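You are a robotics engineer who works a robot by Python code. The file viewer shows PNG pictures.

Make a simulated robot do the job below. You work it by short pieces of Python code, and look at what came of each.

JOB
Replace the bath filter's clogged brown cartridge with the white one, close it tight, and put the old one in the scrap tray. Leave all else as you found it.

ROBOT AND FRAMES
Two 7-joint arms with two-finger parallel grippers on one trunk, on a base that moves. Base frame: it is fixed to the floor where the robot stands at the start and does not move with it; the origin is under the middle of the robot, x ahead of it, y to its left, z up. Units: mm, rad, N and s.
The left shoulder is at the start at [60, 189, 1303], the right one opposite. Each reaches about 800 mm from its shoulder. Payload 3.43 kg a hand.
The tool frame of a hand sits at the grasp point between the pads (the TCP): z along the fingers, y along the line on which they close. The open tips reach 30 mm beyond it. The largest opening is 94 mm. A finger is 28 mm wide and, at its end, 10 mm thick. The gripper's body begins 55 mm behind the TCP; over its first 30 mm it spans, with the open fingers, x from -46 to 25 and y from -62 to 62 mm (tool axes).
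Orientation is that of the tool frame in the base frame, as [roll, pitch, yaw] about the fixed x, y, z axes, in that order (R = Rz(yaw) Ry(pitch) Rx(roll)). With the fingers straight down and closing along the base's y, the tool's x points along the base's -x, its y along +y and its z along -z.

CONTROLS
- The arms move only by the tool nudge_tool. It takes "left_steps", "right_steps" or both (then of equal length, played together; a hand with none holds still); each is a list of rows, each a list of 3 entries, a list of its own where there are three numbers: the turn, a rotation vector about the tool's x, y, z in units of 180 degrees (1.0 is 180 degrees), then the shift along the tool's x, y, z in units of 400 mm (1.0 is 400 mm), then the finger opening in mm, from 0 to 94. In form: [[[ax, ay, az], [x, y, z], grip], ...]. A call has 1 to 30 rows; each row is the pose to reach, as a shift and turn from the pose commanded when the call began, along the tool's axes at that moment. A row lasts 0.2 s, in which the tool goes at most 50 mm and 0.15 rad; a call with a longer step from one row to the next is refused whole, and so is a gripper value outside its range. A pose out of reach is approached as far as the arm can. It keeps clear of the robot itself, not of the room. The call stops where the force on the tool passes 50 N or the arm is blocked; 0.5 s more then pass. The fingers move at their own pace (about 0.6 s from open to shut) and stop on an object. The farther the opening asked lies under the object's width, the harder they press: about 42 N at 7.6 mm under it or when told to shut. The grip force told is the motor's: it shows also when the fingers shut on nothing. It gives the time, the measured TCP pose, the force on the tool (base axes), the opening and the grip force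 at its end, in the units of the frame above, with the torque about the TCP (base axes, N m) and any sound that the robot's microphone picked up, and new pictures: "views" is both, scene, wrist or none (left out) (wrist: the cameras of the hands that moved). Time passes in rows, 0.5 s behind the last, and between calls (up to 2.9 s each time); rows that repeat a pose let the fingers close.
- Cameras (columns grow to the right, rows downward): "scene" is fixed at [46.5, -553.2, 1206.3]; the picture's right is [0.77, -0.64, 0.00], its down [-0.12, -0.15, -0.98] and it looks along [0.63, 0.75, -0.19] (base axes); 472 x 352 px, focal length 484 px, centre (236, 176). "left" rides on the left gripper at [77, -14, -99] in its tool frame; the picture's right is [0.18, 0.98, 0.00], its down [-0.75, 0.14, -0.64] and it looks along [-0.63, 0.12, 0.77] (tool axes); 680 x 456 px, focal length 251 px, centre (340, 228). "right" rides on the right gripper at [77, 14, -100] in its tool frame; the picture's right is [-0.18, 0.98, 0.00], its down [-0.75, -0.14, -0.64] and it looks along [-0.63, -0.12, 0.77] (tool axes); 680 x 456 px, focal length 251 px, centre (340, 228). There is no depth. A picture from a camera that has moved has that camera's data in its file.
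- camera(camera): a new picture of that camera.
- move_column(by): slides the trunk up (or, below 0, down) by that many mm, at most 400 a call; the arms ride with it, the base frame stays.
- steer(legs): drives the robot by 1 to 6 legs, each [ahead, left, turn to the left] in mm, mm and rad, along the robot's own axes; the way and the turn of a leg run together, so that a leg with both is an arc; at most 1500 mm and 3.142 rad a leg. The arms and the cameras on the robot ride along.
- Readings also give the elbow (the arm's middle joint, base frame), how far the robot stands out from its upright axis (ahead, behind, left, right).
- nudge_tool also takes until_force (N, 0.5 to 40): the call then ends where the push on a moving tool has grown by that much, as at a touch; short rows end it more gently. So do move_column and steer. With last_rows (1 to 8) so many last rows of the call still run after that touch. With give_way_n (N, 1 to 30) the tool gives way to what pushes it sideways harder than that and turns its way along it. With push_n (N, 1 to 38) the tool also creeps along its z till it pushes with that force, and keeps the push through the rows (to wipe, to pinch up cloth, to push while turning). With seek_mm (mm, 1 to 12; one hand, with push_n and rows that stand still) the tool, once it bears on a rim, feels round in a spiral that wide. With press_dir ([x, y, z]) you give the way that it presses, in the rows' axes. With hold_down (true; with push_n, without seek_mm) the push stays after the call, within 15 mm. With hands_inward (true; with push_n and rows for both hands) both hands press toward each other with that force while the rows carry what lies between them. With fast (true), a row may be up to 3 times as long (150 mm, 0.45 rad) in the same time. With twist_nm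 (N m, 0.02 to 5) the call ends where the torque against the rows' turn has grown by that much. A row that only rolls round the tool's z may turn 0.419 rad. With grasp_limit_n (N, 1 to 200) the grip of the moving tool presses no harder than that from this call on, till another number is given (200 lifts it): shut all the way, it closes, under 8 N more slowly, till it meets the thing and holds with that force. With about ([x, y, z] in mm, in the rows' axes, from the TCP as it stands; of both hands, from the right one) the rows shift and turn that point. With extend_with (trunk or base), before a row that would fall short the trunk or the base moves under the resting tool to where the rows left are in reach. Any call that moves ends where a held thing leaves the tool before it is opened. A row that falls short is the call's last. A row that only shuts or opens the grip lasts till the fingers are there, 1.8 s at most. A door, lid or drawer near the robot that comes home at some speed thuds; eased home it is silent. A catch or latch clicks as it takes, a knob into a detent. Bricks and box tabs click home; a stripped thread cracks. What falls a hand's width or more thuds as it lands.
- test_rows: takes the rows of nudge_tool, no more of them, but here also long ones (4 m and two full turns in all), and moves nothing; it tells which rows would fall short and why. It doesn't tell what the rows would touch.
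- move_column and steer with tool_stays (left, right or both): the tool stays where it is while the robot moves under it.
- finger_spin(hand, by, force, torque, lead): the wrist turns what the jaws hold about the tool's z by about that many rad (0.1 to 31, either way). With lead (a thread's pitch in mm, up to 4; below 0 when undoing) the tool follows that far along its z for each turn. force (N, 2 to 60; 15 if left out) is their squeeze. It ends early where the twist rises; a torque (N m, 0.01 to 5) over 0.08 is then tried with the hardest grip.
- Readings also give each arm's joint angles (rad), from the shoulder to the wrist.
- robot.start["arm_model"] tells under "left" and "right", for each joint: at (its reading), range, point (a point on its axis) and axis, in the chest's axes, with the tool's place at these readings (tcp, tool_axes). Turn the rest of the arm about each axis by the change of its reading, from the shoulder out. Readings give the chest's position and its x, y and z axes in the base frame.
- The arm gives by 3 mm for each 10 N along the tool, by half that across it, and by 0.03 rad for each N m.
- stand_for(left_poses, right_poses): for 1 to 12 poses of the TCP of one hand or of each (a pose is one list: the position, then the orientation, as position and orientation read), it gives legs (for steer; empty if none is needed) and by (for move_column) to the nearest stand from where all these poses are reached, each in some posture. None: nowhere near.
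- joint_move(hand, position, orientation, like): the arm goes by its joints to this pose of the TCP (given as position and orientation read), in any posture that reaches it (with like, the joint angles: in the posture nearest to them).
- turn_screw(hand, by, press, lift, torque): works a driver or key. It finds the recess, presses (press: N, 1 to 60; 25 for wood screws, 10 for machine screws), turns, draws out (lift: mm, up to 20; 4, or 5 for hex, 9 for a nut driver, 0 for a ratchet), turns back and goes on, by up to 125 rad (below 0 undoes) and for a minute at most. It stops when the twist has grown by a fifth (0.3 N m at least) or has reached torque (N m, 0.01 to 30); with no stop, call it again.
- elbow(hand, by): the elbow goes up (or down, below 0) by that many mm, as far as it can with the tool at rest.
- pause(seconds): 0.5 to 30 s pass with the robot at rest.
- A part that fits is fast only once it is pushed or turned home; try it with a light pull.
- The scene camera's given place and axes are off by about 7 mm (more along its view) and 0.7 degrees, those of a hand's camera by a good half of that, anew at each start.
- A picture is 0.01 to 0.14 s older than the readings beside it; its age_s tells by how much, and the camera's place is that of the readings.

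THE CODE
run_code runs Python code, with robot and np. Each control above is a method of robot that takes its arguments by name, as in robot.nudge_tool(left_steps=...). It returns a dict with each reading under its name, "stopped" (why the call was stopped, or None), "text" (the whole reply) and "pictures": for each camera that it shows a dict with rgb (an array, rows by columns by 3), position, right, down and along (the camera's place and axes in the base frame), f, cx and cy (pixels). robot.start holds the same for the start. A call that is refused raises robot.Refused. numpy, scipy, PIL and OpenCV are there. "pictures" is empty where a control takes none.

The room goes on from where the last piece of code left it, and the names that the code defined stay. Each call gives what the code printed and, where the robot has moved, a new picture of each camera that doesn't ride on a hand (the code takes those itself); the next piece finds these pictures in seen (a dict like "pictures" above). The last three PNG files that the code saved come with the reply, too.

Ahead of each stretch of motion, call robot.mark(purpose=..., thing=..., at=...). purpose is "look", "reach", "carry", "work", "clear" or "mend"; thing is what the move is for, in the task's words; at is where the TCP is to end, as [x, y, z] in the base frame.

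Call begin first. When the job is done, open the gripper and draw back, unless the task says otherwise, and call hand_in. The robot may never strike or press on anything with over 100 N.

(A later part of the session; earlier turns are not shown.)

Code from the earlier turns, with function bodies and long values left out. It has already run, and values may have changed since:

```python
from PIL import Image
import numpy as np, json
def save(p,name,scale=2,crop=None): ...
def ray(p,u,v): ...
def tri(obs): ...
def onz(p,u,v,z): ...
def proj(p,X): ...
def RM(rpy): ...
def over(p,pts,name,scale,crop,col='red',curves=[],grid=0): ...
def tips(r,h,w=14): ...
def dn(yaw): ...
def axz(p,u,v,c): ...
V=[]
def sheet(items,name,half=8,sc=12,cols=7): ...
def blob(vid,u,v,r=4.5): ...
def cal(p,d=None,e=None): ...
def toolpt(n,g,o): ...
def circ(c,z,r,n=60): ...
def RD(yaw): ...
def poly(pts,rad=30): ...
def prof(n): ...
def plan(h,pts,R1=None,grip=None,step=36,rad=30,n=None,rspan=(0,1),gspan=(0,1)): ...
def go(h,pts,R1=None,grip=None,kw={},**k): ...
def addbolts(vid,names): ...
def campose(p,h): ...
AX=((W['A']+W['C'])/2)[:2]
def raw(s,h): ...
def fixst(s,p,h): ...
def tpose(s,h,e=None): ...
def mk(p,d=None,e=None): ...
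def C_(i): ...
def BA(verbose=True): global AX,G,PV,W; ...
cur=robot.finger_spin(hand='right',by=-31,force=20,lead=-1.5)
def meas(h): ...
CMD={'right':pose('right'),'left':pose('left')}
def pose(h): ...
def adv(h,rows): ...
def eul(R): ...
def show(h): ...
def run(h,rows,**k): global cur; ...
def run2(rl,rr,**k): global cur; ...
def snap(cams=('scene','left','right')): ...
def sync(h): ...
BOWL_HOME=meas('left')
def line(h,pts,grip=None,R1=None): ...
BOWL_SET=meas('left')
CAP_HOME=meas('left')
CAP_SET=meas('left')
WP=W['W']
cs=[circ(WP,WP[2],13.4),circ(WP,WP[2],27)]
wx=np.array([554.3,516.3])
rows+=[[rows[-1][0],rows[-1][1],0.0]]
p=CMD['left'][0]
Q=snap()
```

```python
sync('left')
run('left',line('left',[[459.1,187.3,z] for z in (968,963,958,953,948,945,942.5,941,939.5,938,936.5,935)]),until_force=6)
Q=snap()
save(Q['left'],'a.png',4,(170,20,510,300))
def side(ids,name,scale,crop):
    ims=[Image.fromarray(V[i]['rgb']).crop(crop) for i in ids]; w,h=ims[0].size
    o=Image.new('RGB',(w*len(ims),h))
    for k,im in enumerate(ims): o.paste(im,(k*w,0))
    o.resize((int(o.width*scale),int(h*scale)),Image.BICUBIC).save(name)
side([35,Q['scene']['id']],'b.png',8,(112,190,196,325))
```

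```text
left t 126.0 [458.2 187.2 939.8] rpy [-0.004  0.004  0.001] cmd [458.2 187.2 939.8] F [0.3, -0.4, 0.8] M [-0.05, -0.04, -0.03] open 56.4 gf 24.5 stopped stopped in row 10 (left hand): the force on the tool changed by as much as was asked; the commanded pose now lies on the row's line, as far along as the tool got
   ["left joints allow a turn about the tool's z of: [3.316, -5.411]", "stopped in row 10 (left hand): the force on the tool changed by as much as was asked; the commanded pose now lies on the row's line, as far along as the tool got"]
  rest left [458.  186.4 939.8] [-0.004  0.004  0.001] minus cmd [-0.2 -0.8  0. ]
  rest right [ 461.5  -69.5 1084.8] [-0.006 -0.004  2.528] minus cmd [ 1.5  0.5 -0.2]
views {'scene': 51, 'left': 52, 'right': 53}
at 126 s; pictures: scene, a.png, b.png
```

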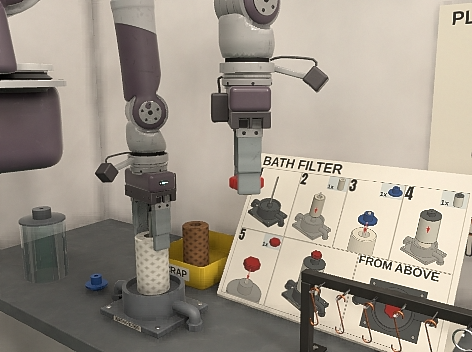

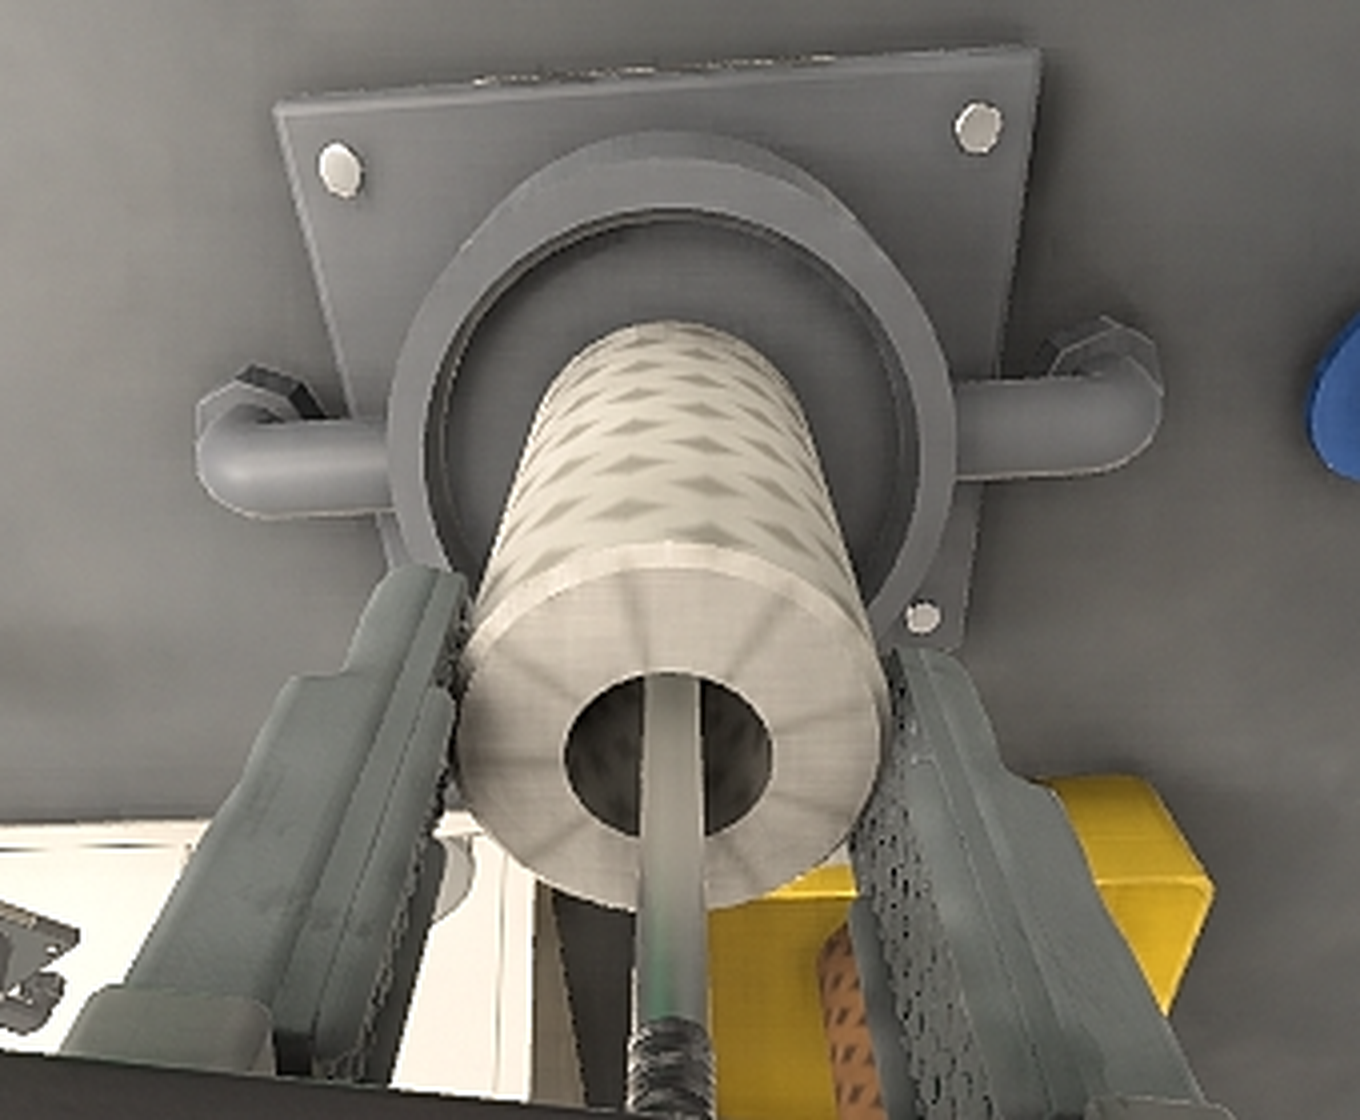

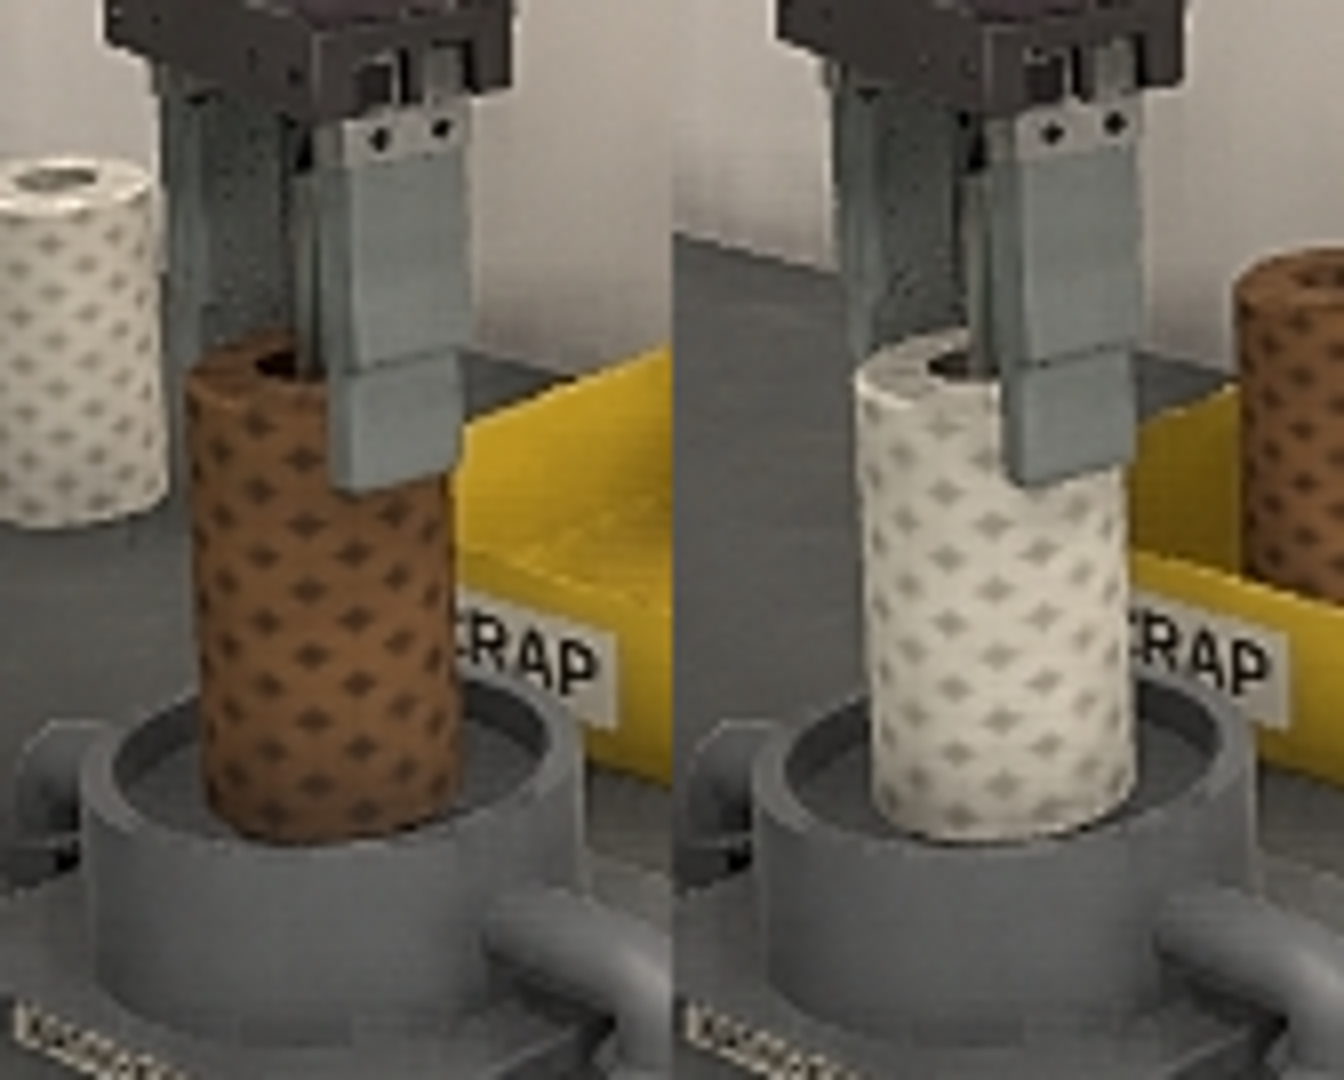

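```python
sync('left'); p=CMD['left'][0]; c=CAP_SET[0]
robot.mark(purpose='clear',thing="white cartridge",at=[float(v) for v in p])
run('left',line('left',[p],grip=70))
robot.mark(purpose='reach',thing="blue cap",at=[float(v) for v in c])
go('left',[[p[0],p[1],1058],[c[0],c[1],1045],[c[0],c[1],856]],RD(0),38,rad=[38,70],rspan=(0.1,0.9),gspan=(0.45,1))
Q=snap(('scene','left'))
dz=CAP_HOME[0][2]-947.5
cc=c[:2]+(AX-CAP_HOME[0][:2])
cs=[circ(cc,c[2]-dz,10.5),circ(cc,c[2]-dz,4.5,24),circ(cc,c[2]-dz-17,21.5)]
over(C_(Q['left']),[],'a.png',6,(240,80,440,250),curves=cs); side([28,Q['scene']['id']],'b.png',8,(112,190,196,325))
```

```text
left t 126.6 [457.7 186.4 940.6] rpy [-0.004  0.004  0.001] cmd [458.  186.4 939.8] F [-0.2, 0.2, -0.8] M [0.0, 0.01, -0.03] open 70.2 gf 0.2 stopped None
   ['left_mean force: [0.06, -0.19, -0.13]', 'right_mean force: [0.11, -0.37, -0.47]', "left joints allow a turn about the tool's z of: [3.316, -5.411]"]
left t 130.1 [422.2 351.  856. ] rpy [ 0.004 -0.001 -0.002] cmd [420.3 351.  856. ] F [-0.7, -0.5, 0.4] M [0.0, 0.01, -0.03] open 37.1 gf 0.0 stopped None
   ["left joints allow a turn about the tool's z of: [2.793, -3.142]"]
  rest left [422.1 350.1 856.7] [ 0.003 -0.001 -0.003] minus cmd [ 1.8 -1.   0.7]
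views {'scene': 54, 'left': 55}
at 130 s; pictures: scene, a.png, b.png
```

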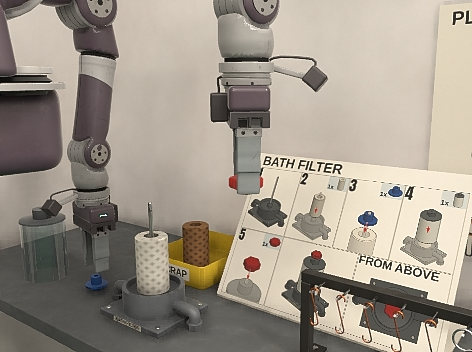

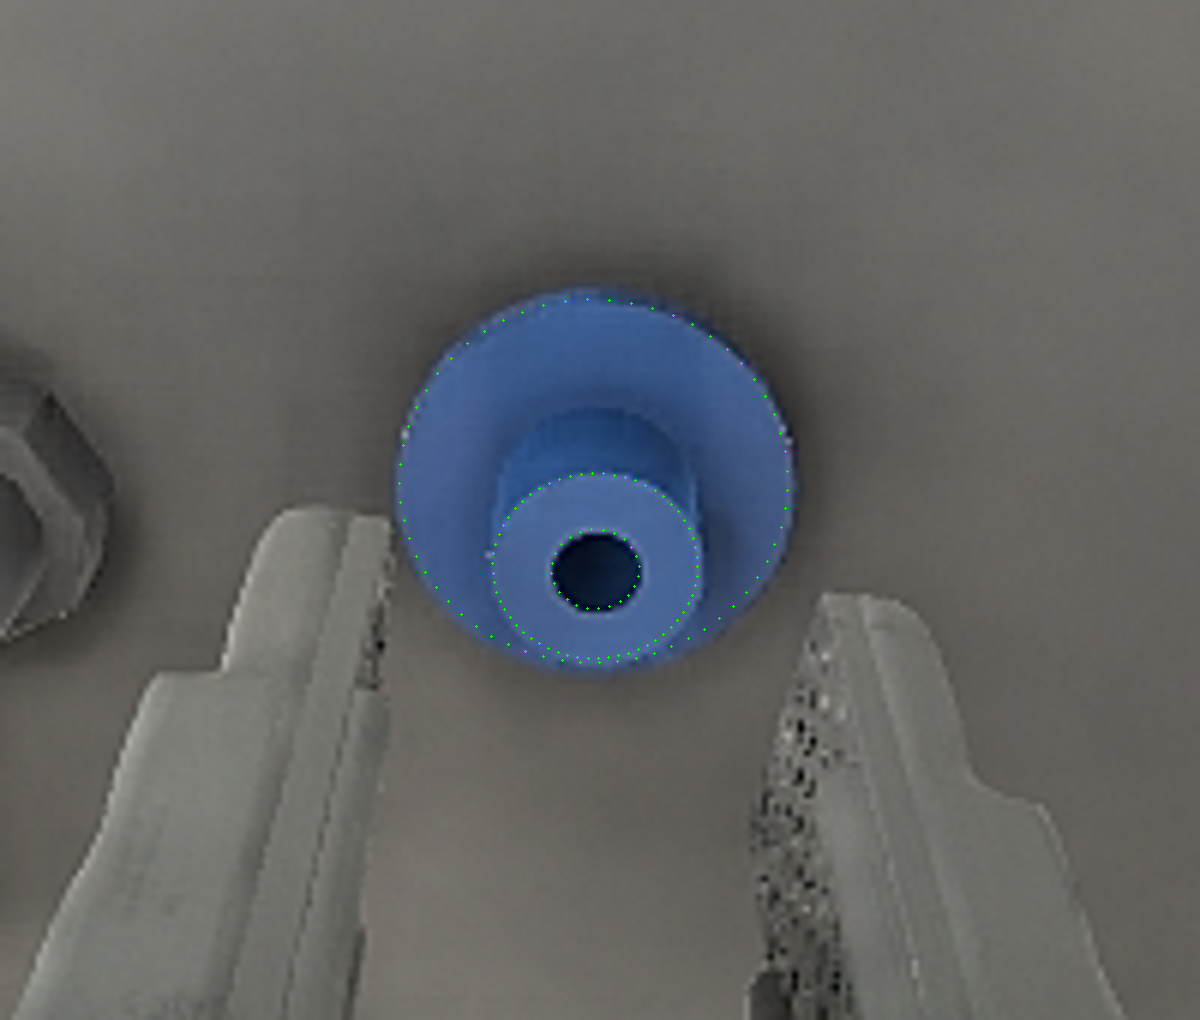

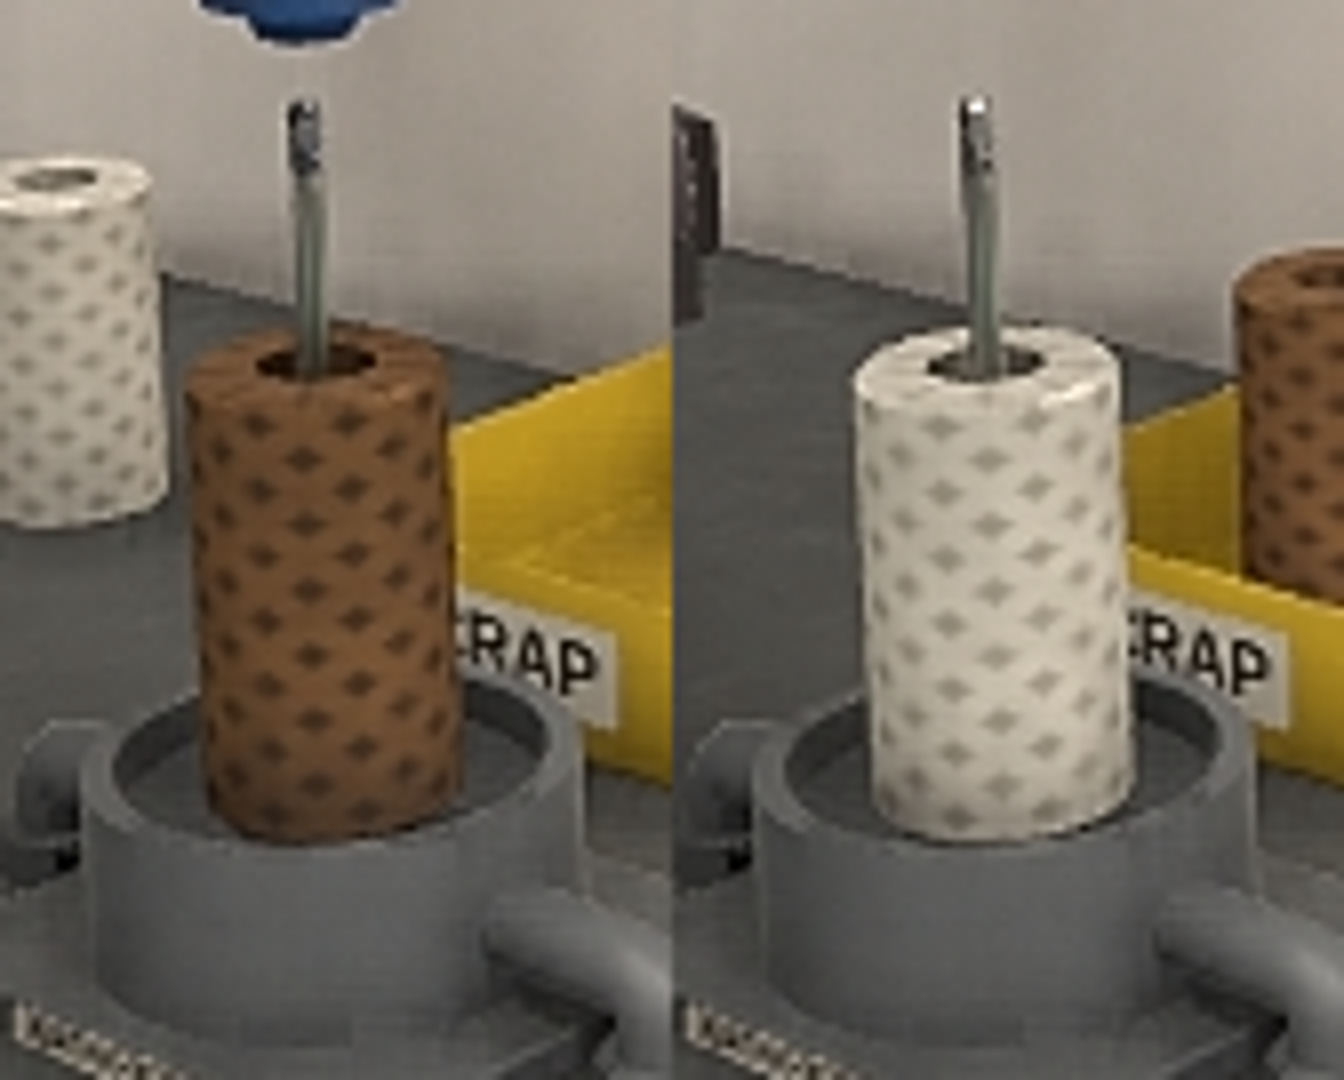

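```python
sync('left')
rows=line('left',[[420,351.2,z] for z in (847,834,827)],R1=RD(0),grip=34); rows+=[[rows[-1][0],rows[-1][1],0.0]]
run('left',rows,grasp_limit_n=25)
Q=snap(('left',)); g_id=Q['left']['id']
assert 18<cur['left_opening']<23
sync('left'); p=CMD['left'][0]
robot.mark(purpose='carry',thing="blue cap",at=[458.9,186.9,965])
go('left',[[p[0],p[1],1050],[458.9,186.9,1068],[458.9,186.9,1043]],rad=[75,22])
Q=snap()
side([29,Q['left']['id']],'a.png',5,(270,10,410,240)); side([28,Q['scene']['id']],'b.png',10,(120,150,180,245))
```

```text
left t 131.9 [418.  354.9 825.7] rpy [-0.004  0.     0.001] cmd [420.  351.2 827. ] F [-0.2, -0.5, -0.5] M [0.02, -0.02, -0.01] open 20.2 gf 24.8 stopped None
   ["left joints allow a turn about the tool's z of: [2.793, -3.142]"]
  rest left [418.  353.9 826.2] [-0.004 -0.003 -0.002] minus cmd [-2.   2.7 -0.8]
views {'left': 56}
left t 135.2 [ 459.3  186.3 1042.1] rpy [-0.004 -0.002  0.001] cmd [ 458.9  186.9 1043. ] F [0.5, 0.2, 1.0] M [0.01, 0.01, -0.01] open 20.2 gf 24.6 stopped None
   ["left joints allow a turn about the tool's z of: [3.316, -2.618]"]
  rest left [ 459.2  185.5 1042.5] [-0.004 -0.003 -0.001] minus cmd [ 0.3 -1.4 -0.5]
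  rest right [ 461.   -69.4 1084.6] [-0.005 -0.004  2.528] minus cmd [ 1.   0.6 -0.4]
views {'scene': 57, 'left': 58, 'right': 59}
at 135 s; pictures: scene, a.png, b.png
```

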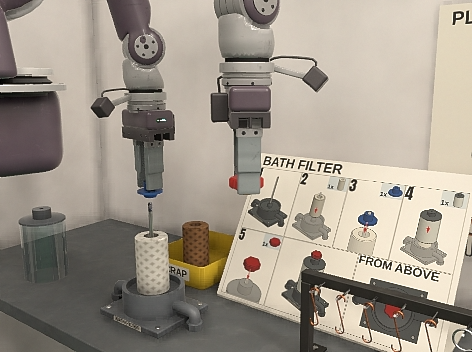

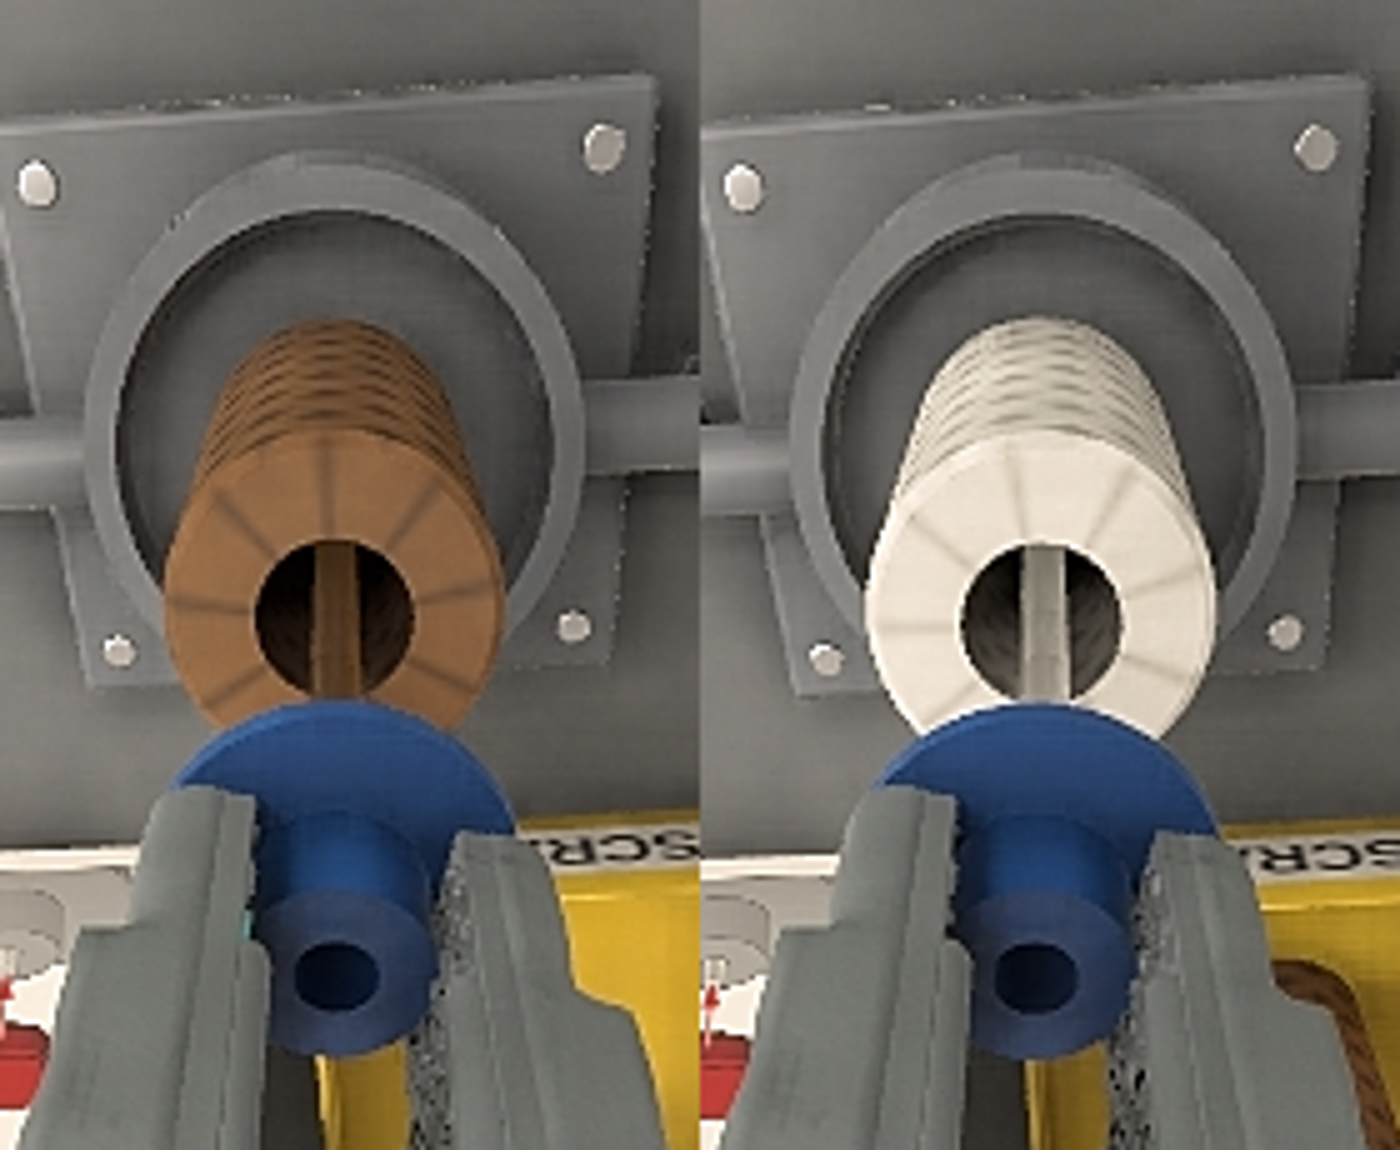

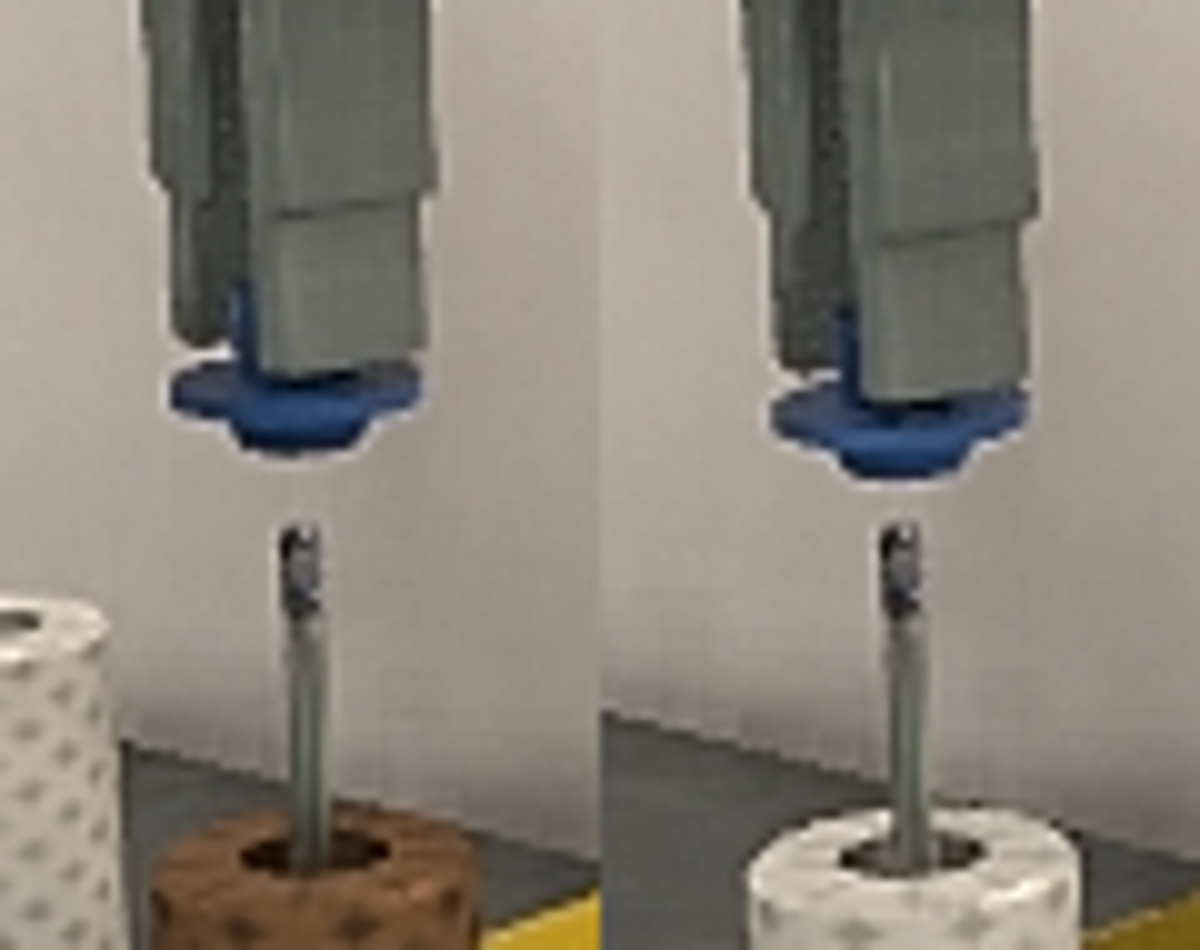

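```python
sync('left'); p=CMD['left'][0]
run('left',line('left',[p+[0.1,1.2,-d] for d in (2,5,8,11,14,18,23)]),until_force=4)
Q=snap(('scene','left'))
side([29,Q['left']['id']],'a.png',5,(270,10,410,240)); side([28,Q['scene']['id']],'b.png',10,(120,150,180,245))
```

```text
left t 136.9 [ 458.6  188.4 1020.2] rpy [-0.004  0.    -0.001] cmd [ 459.3  186.7 1019.5] F [-0.5, -0.2, 0.1] M [0.01, 0.01, 0.01] open 20.2 gf 24.6 stopped None
   ["left joints allow a turn about the tool's z of: [3.316, -2.618]"]
  rest left [ 458.7  187.  1019.5] [-0.003 -0.001 -0.002] minus cmd [-0.6  0.3 -0.1]
views {'scene': 60, 'left': 61}
at 137 s; pictures: scene, a.png, b.png
```

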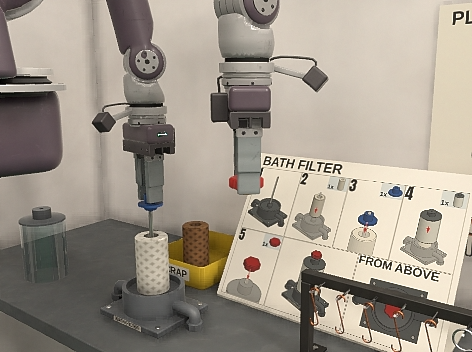

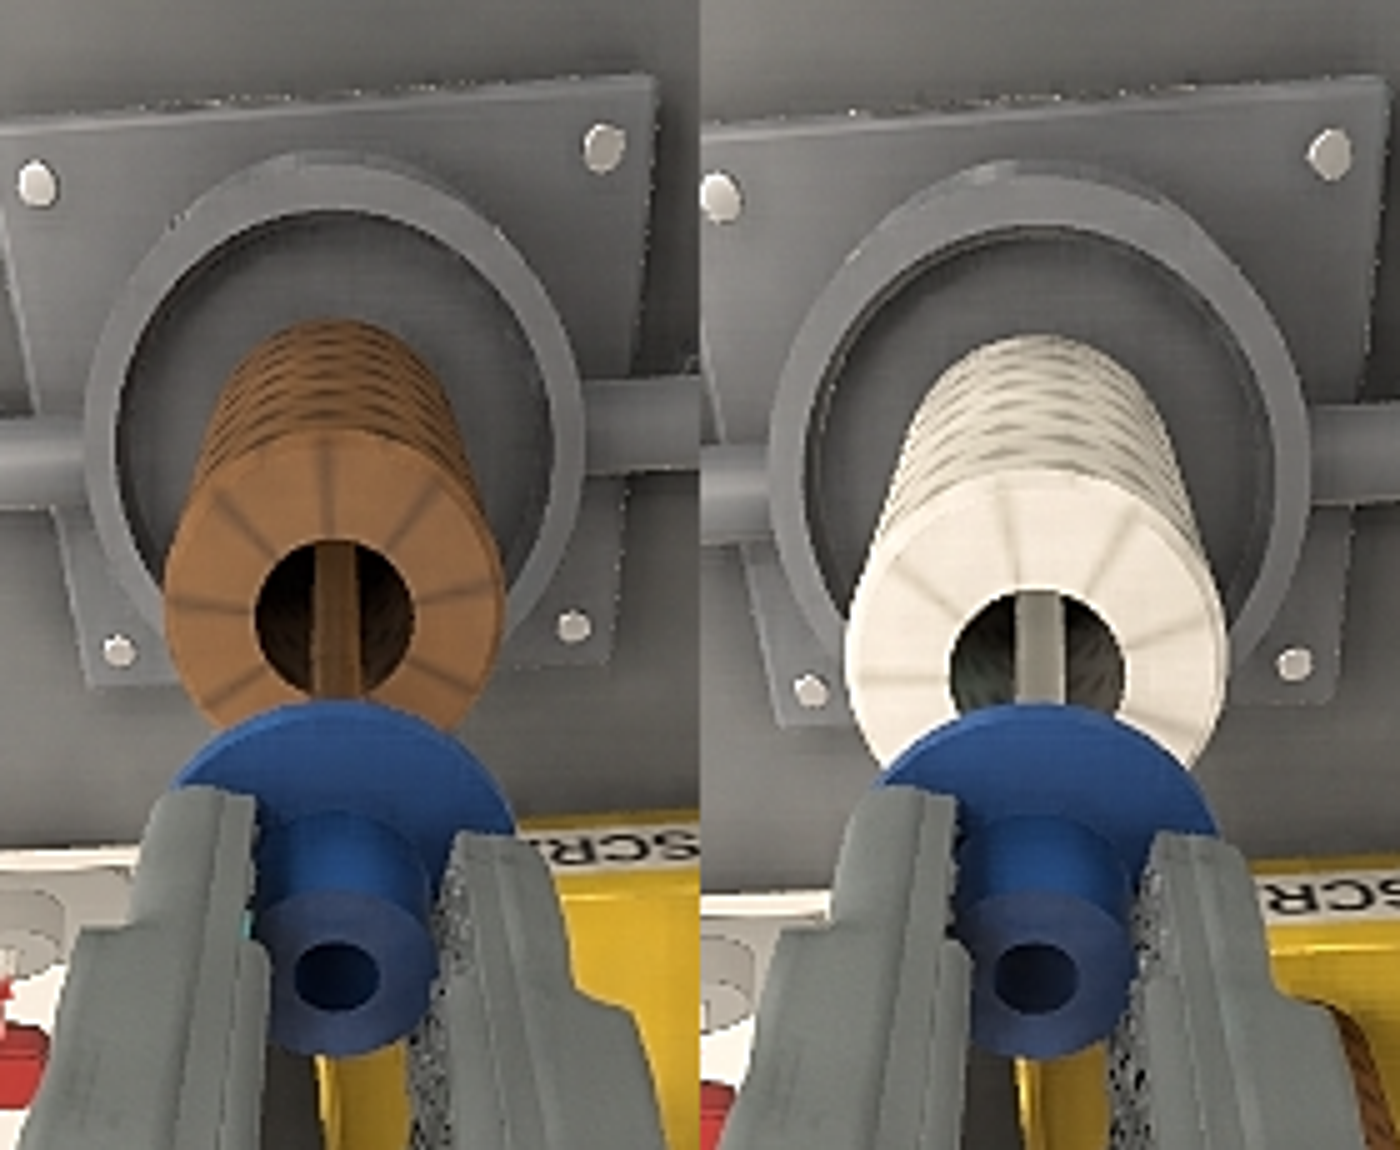

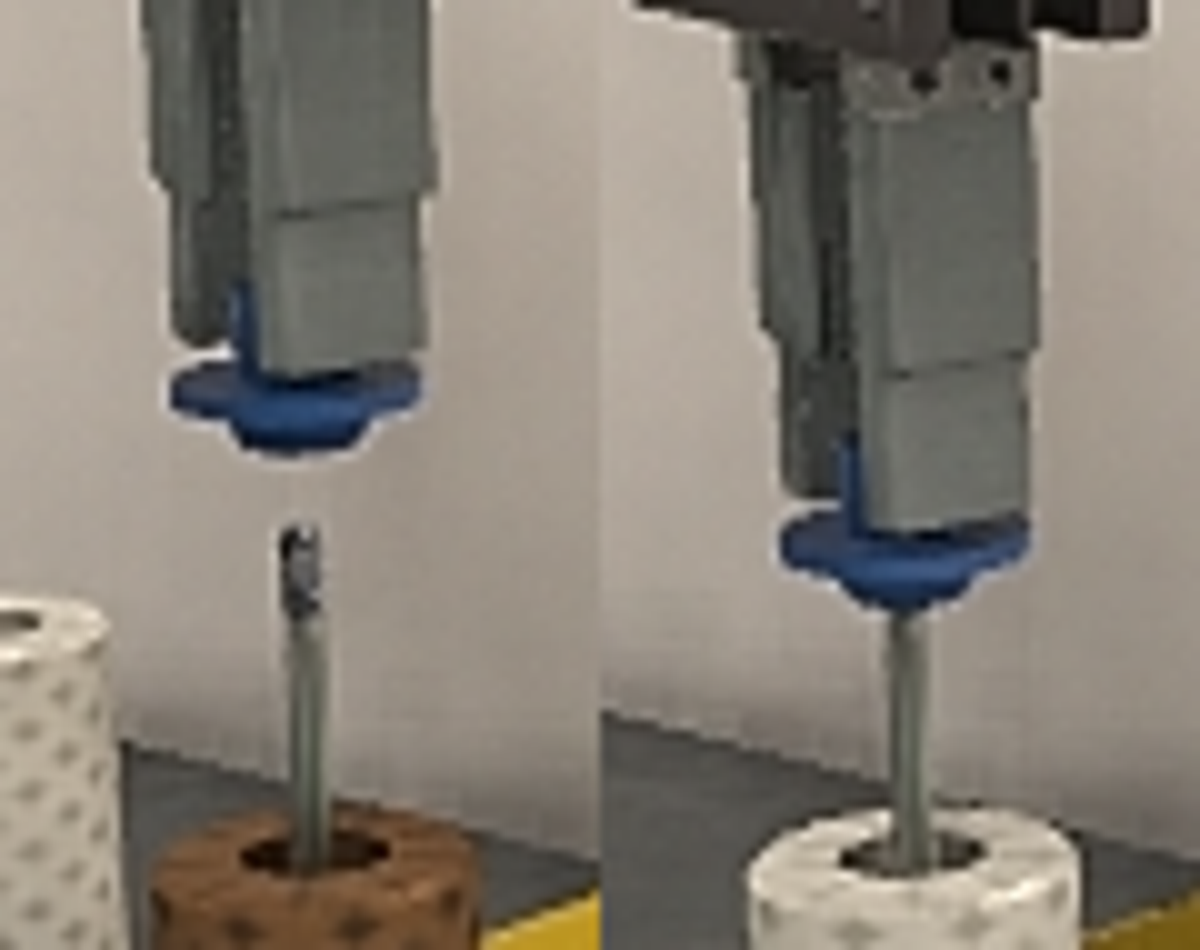

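```python
p=CMD['left'][0]
run('left',line('left',[[p[0],p[1],z] for z in (1015,1010,1005,1000,995,990,985,980,975,971,968,966,964.5,963,961.5,960)]),until_force=6)
Q=snap(('scene','left'))
side([27,Q['left']['id']],'a.png',5,(270,60,410,280)); side([26,Q['scene']['id']],'b.png',10,(120,170,180,265))
```

```text
left t 140.6 [459.9 187.2 965. ] rpy [-0.004  0.     0.001] cmd [459.9 187.2 965. ] F [-0.2, -0.5, 1.0] M [-0.01, 0.05, -0.02] open 19.9 gf 23.8 stopped stopped in row 16 (left hand): the force on the tool changed by as much as was asked; the commanded pose now lies on the row's line, as far along as the tool got
   ["left joints allow a turn about the tool's z of: [3.316, -2.618]", "stopped in row 16 (left hand): the force on the tool changed by as much as was asked; the commanded pose now lies on the row's line, as far along as the tool got"]
  rest left [460.  186.5 965.4] [-0.004 -0.002 -0.001] minus cmd [ 0.1 -0.7  0.4]
views {'scene': 62, 'left': 63}
at 141 s; pictures: scene, a.png, b.png
```

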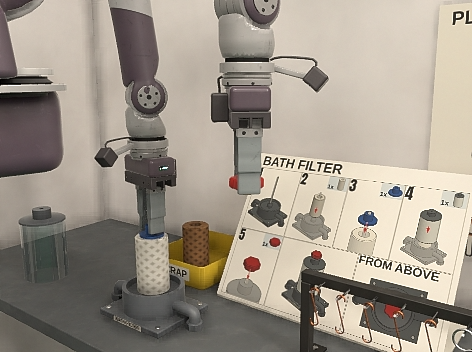

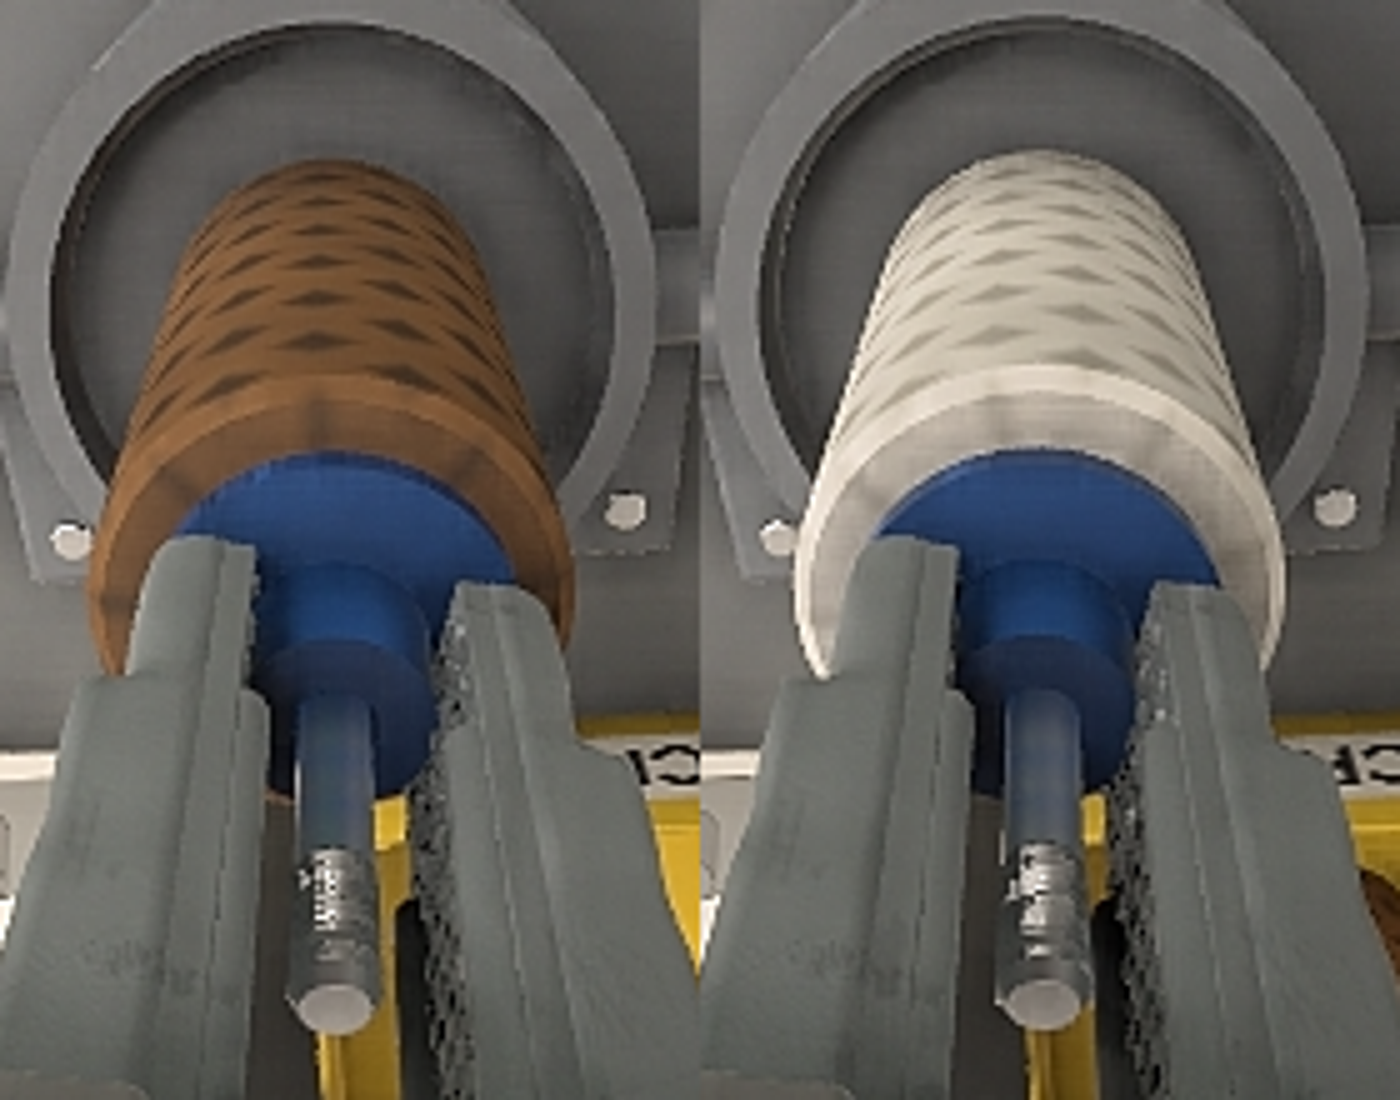

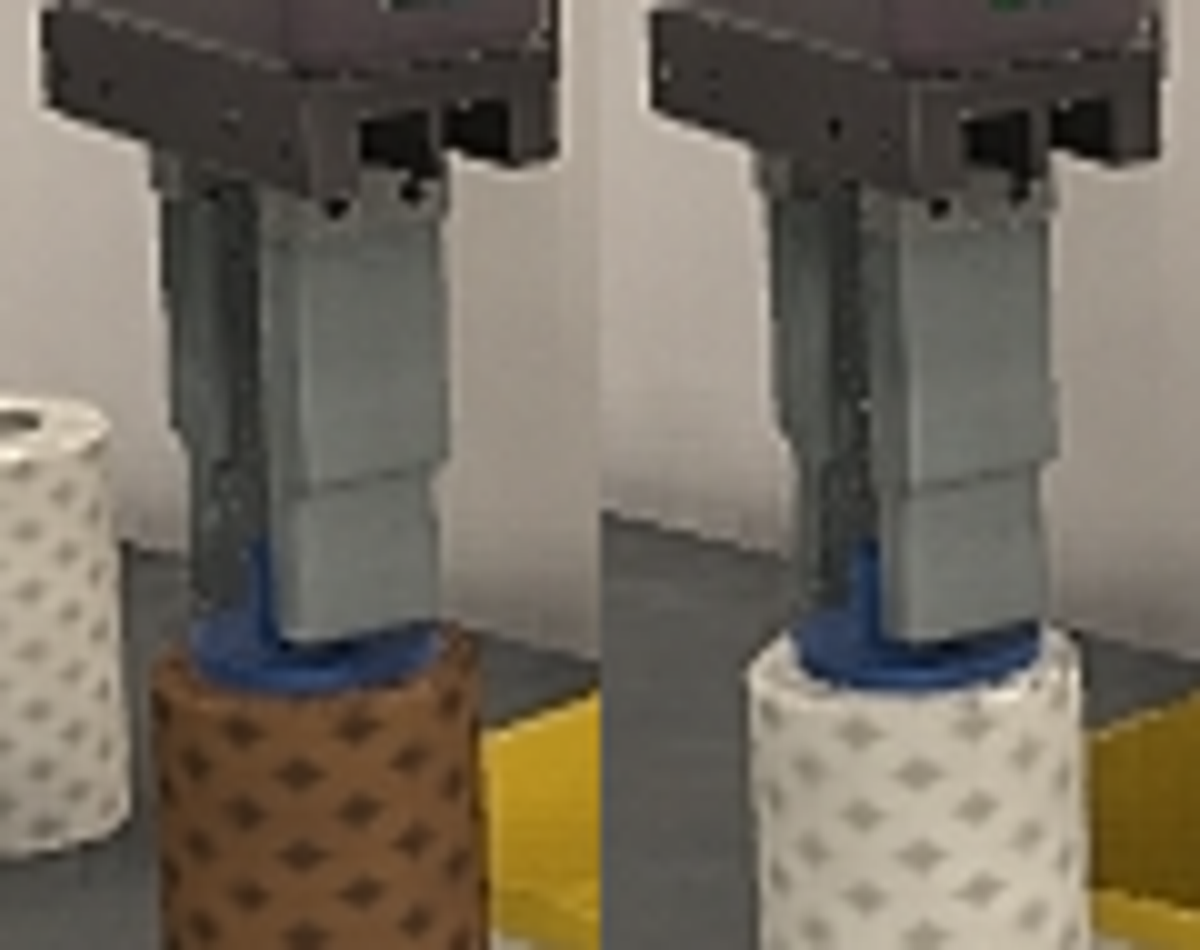

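```python
sync('left'); p=CMD['left'][0]; b=BOWL_SET[0]
robot.mark(purpose='clear',thing="blue cap",at=[float(v) for v in p])
run('left',line('left',[p],grip=54))
robot.mark(purpose='reach',thing="bath filter's clear bowl",at=[float(v) for v in b])
go('left',[[p[0],p[1],1062],[b[0],b[1],1030],[b[0],b[1],976]],RD(0),54,rad=[38,48],rspan=(0.1,0.9))
Q=snap(('scene','left'))
cc=b[:2]+(AX-BOWL_HOME[0][:2]); zn=b[2]-(BOWL_HOME[0][2]-975.5)
cs=[circ(cc,zn,19),circ(cc,zn,4.6,24)]
over(C_(Q['left']),[],'a.png',5,(220,50,460,260),curves=cs); side([19,Q['scene']['id']],'b.png',8,(112,190,196,325))
```

```text
left t 141.3 [459.7 186.8 964.6] rpy [-0.002  0.    -0.001] cmd [460.  186.5 965.4] F [-0.2, 0.6, -0.5] M [0.02, 0.01, -0.03] open 53.9 gf 0.2 stopped None
   ['left_mean force: [0.05, -0.08, -0.29]', 'right_mean force: [0.16, -0.2, -0.18]', "left joints allow a turn about the tool's z of: [3.316, -2.618]"]
left t 145.1 [366.6 491.1 975.6] rpy [ 0.002 -0.001  0.001] cmd [366.4 490.1 976. ] F [0.2, -0.2, 0.3] M [0.04, 0.0, 0.0] open 53.9 gf 0.1 stopped None
   ["left joints allow a turn about the tool's z of: [5.061, -6.283]"]
  rest left [366.2 491.1 975.6] [ 0.001 -0.001 -0.001] minus cmd [-0.2  1.1 -0.4]
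views {'scene': 64, 'left': 65}
at 145 s; pictures: scene, a.png, b.png
```

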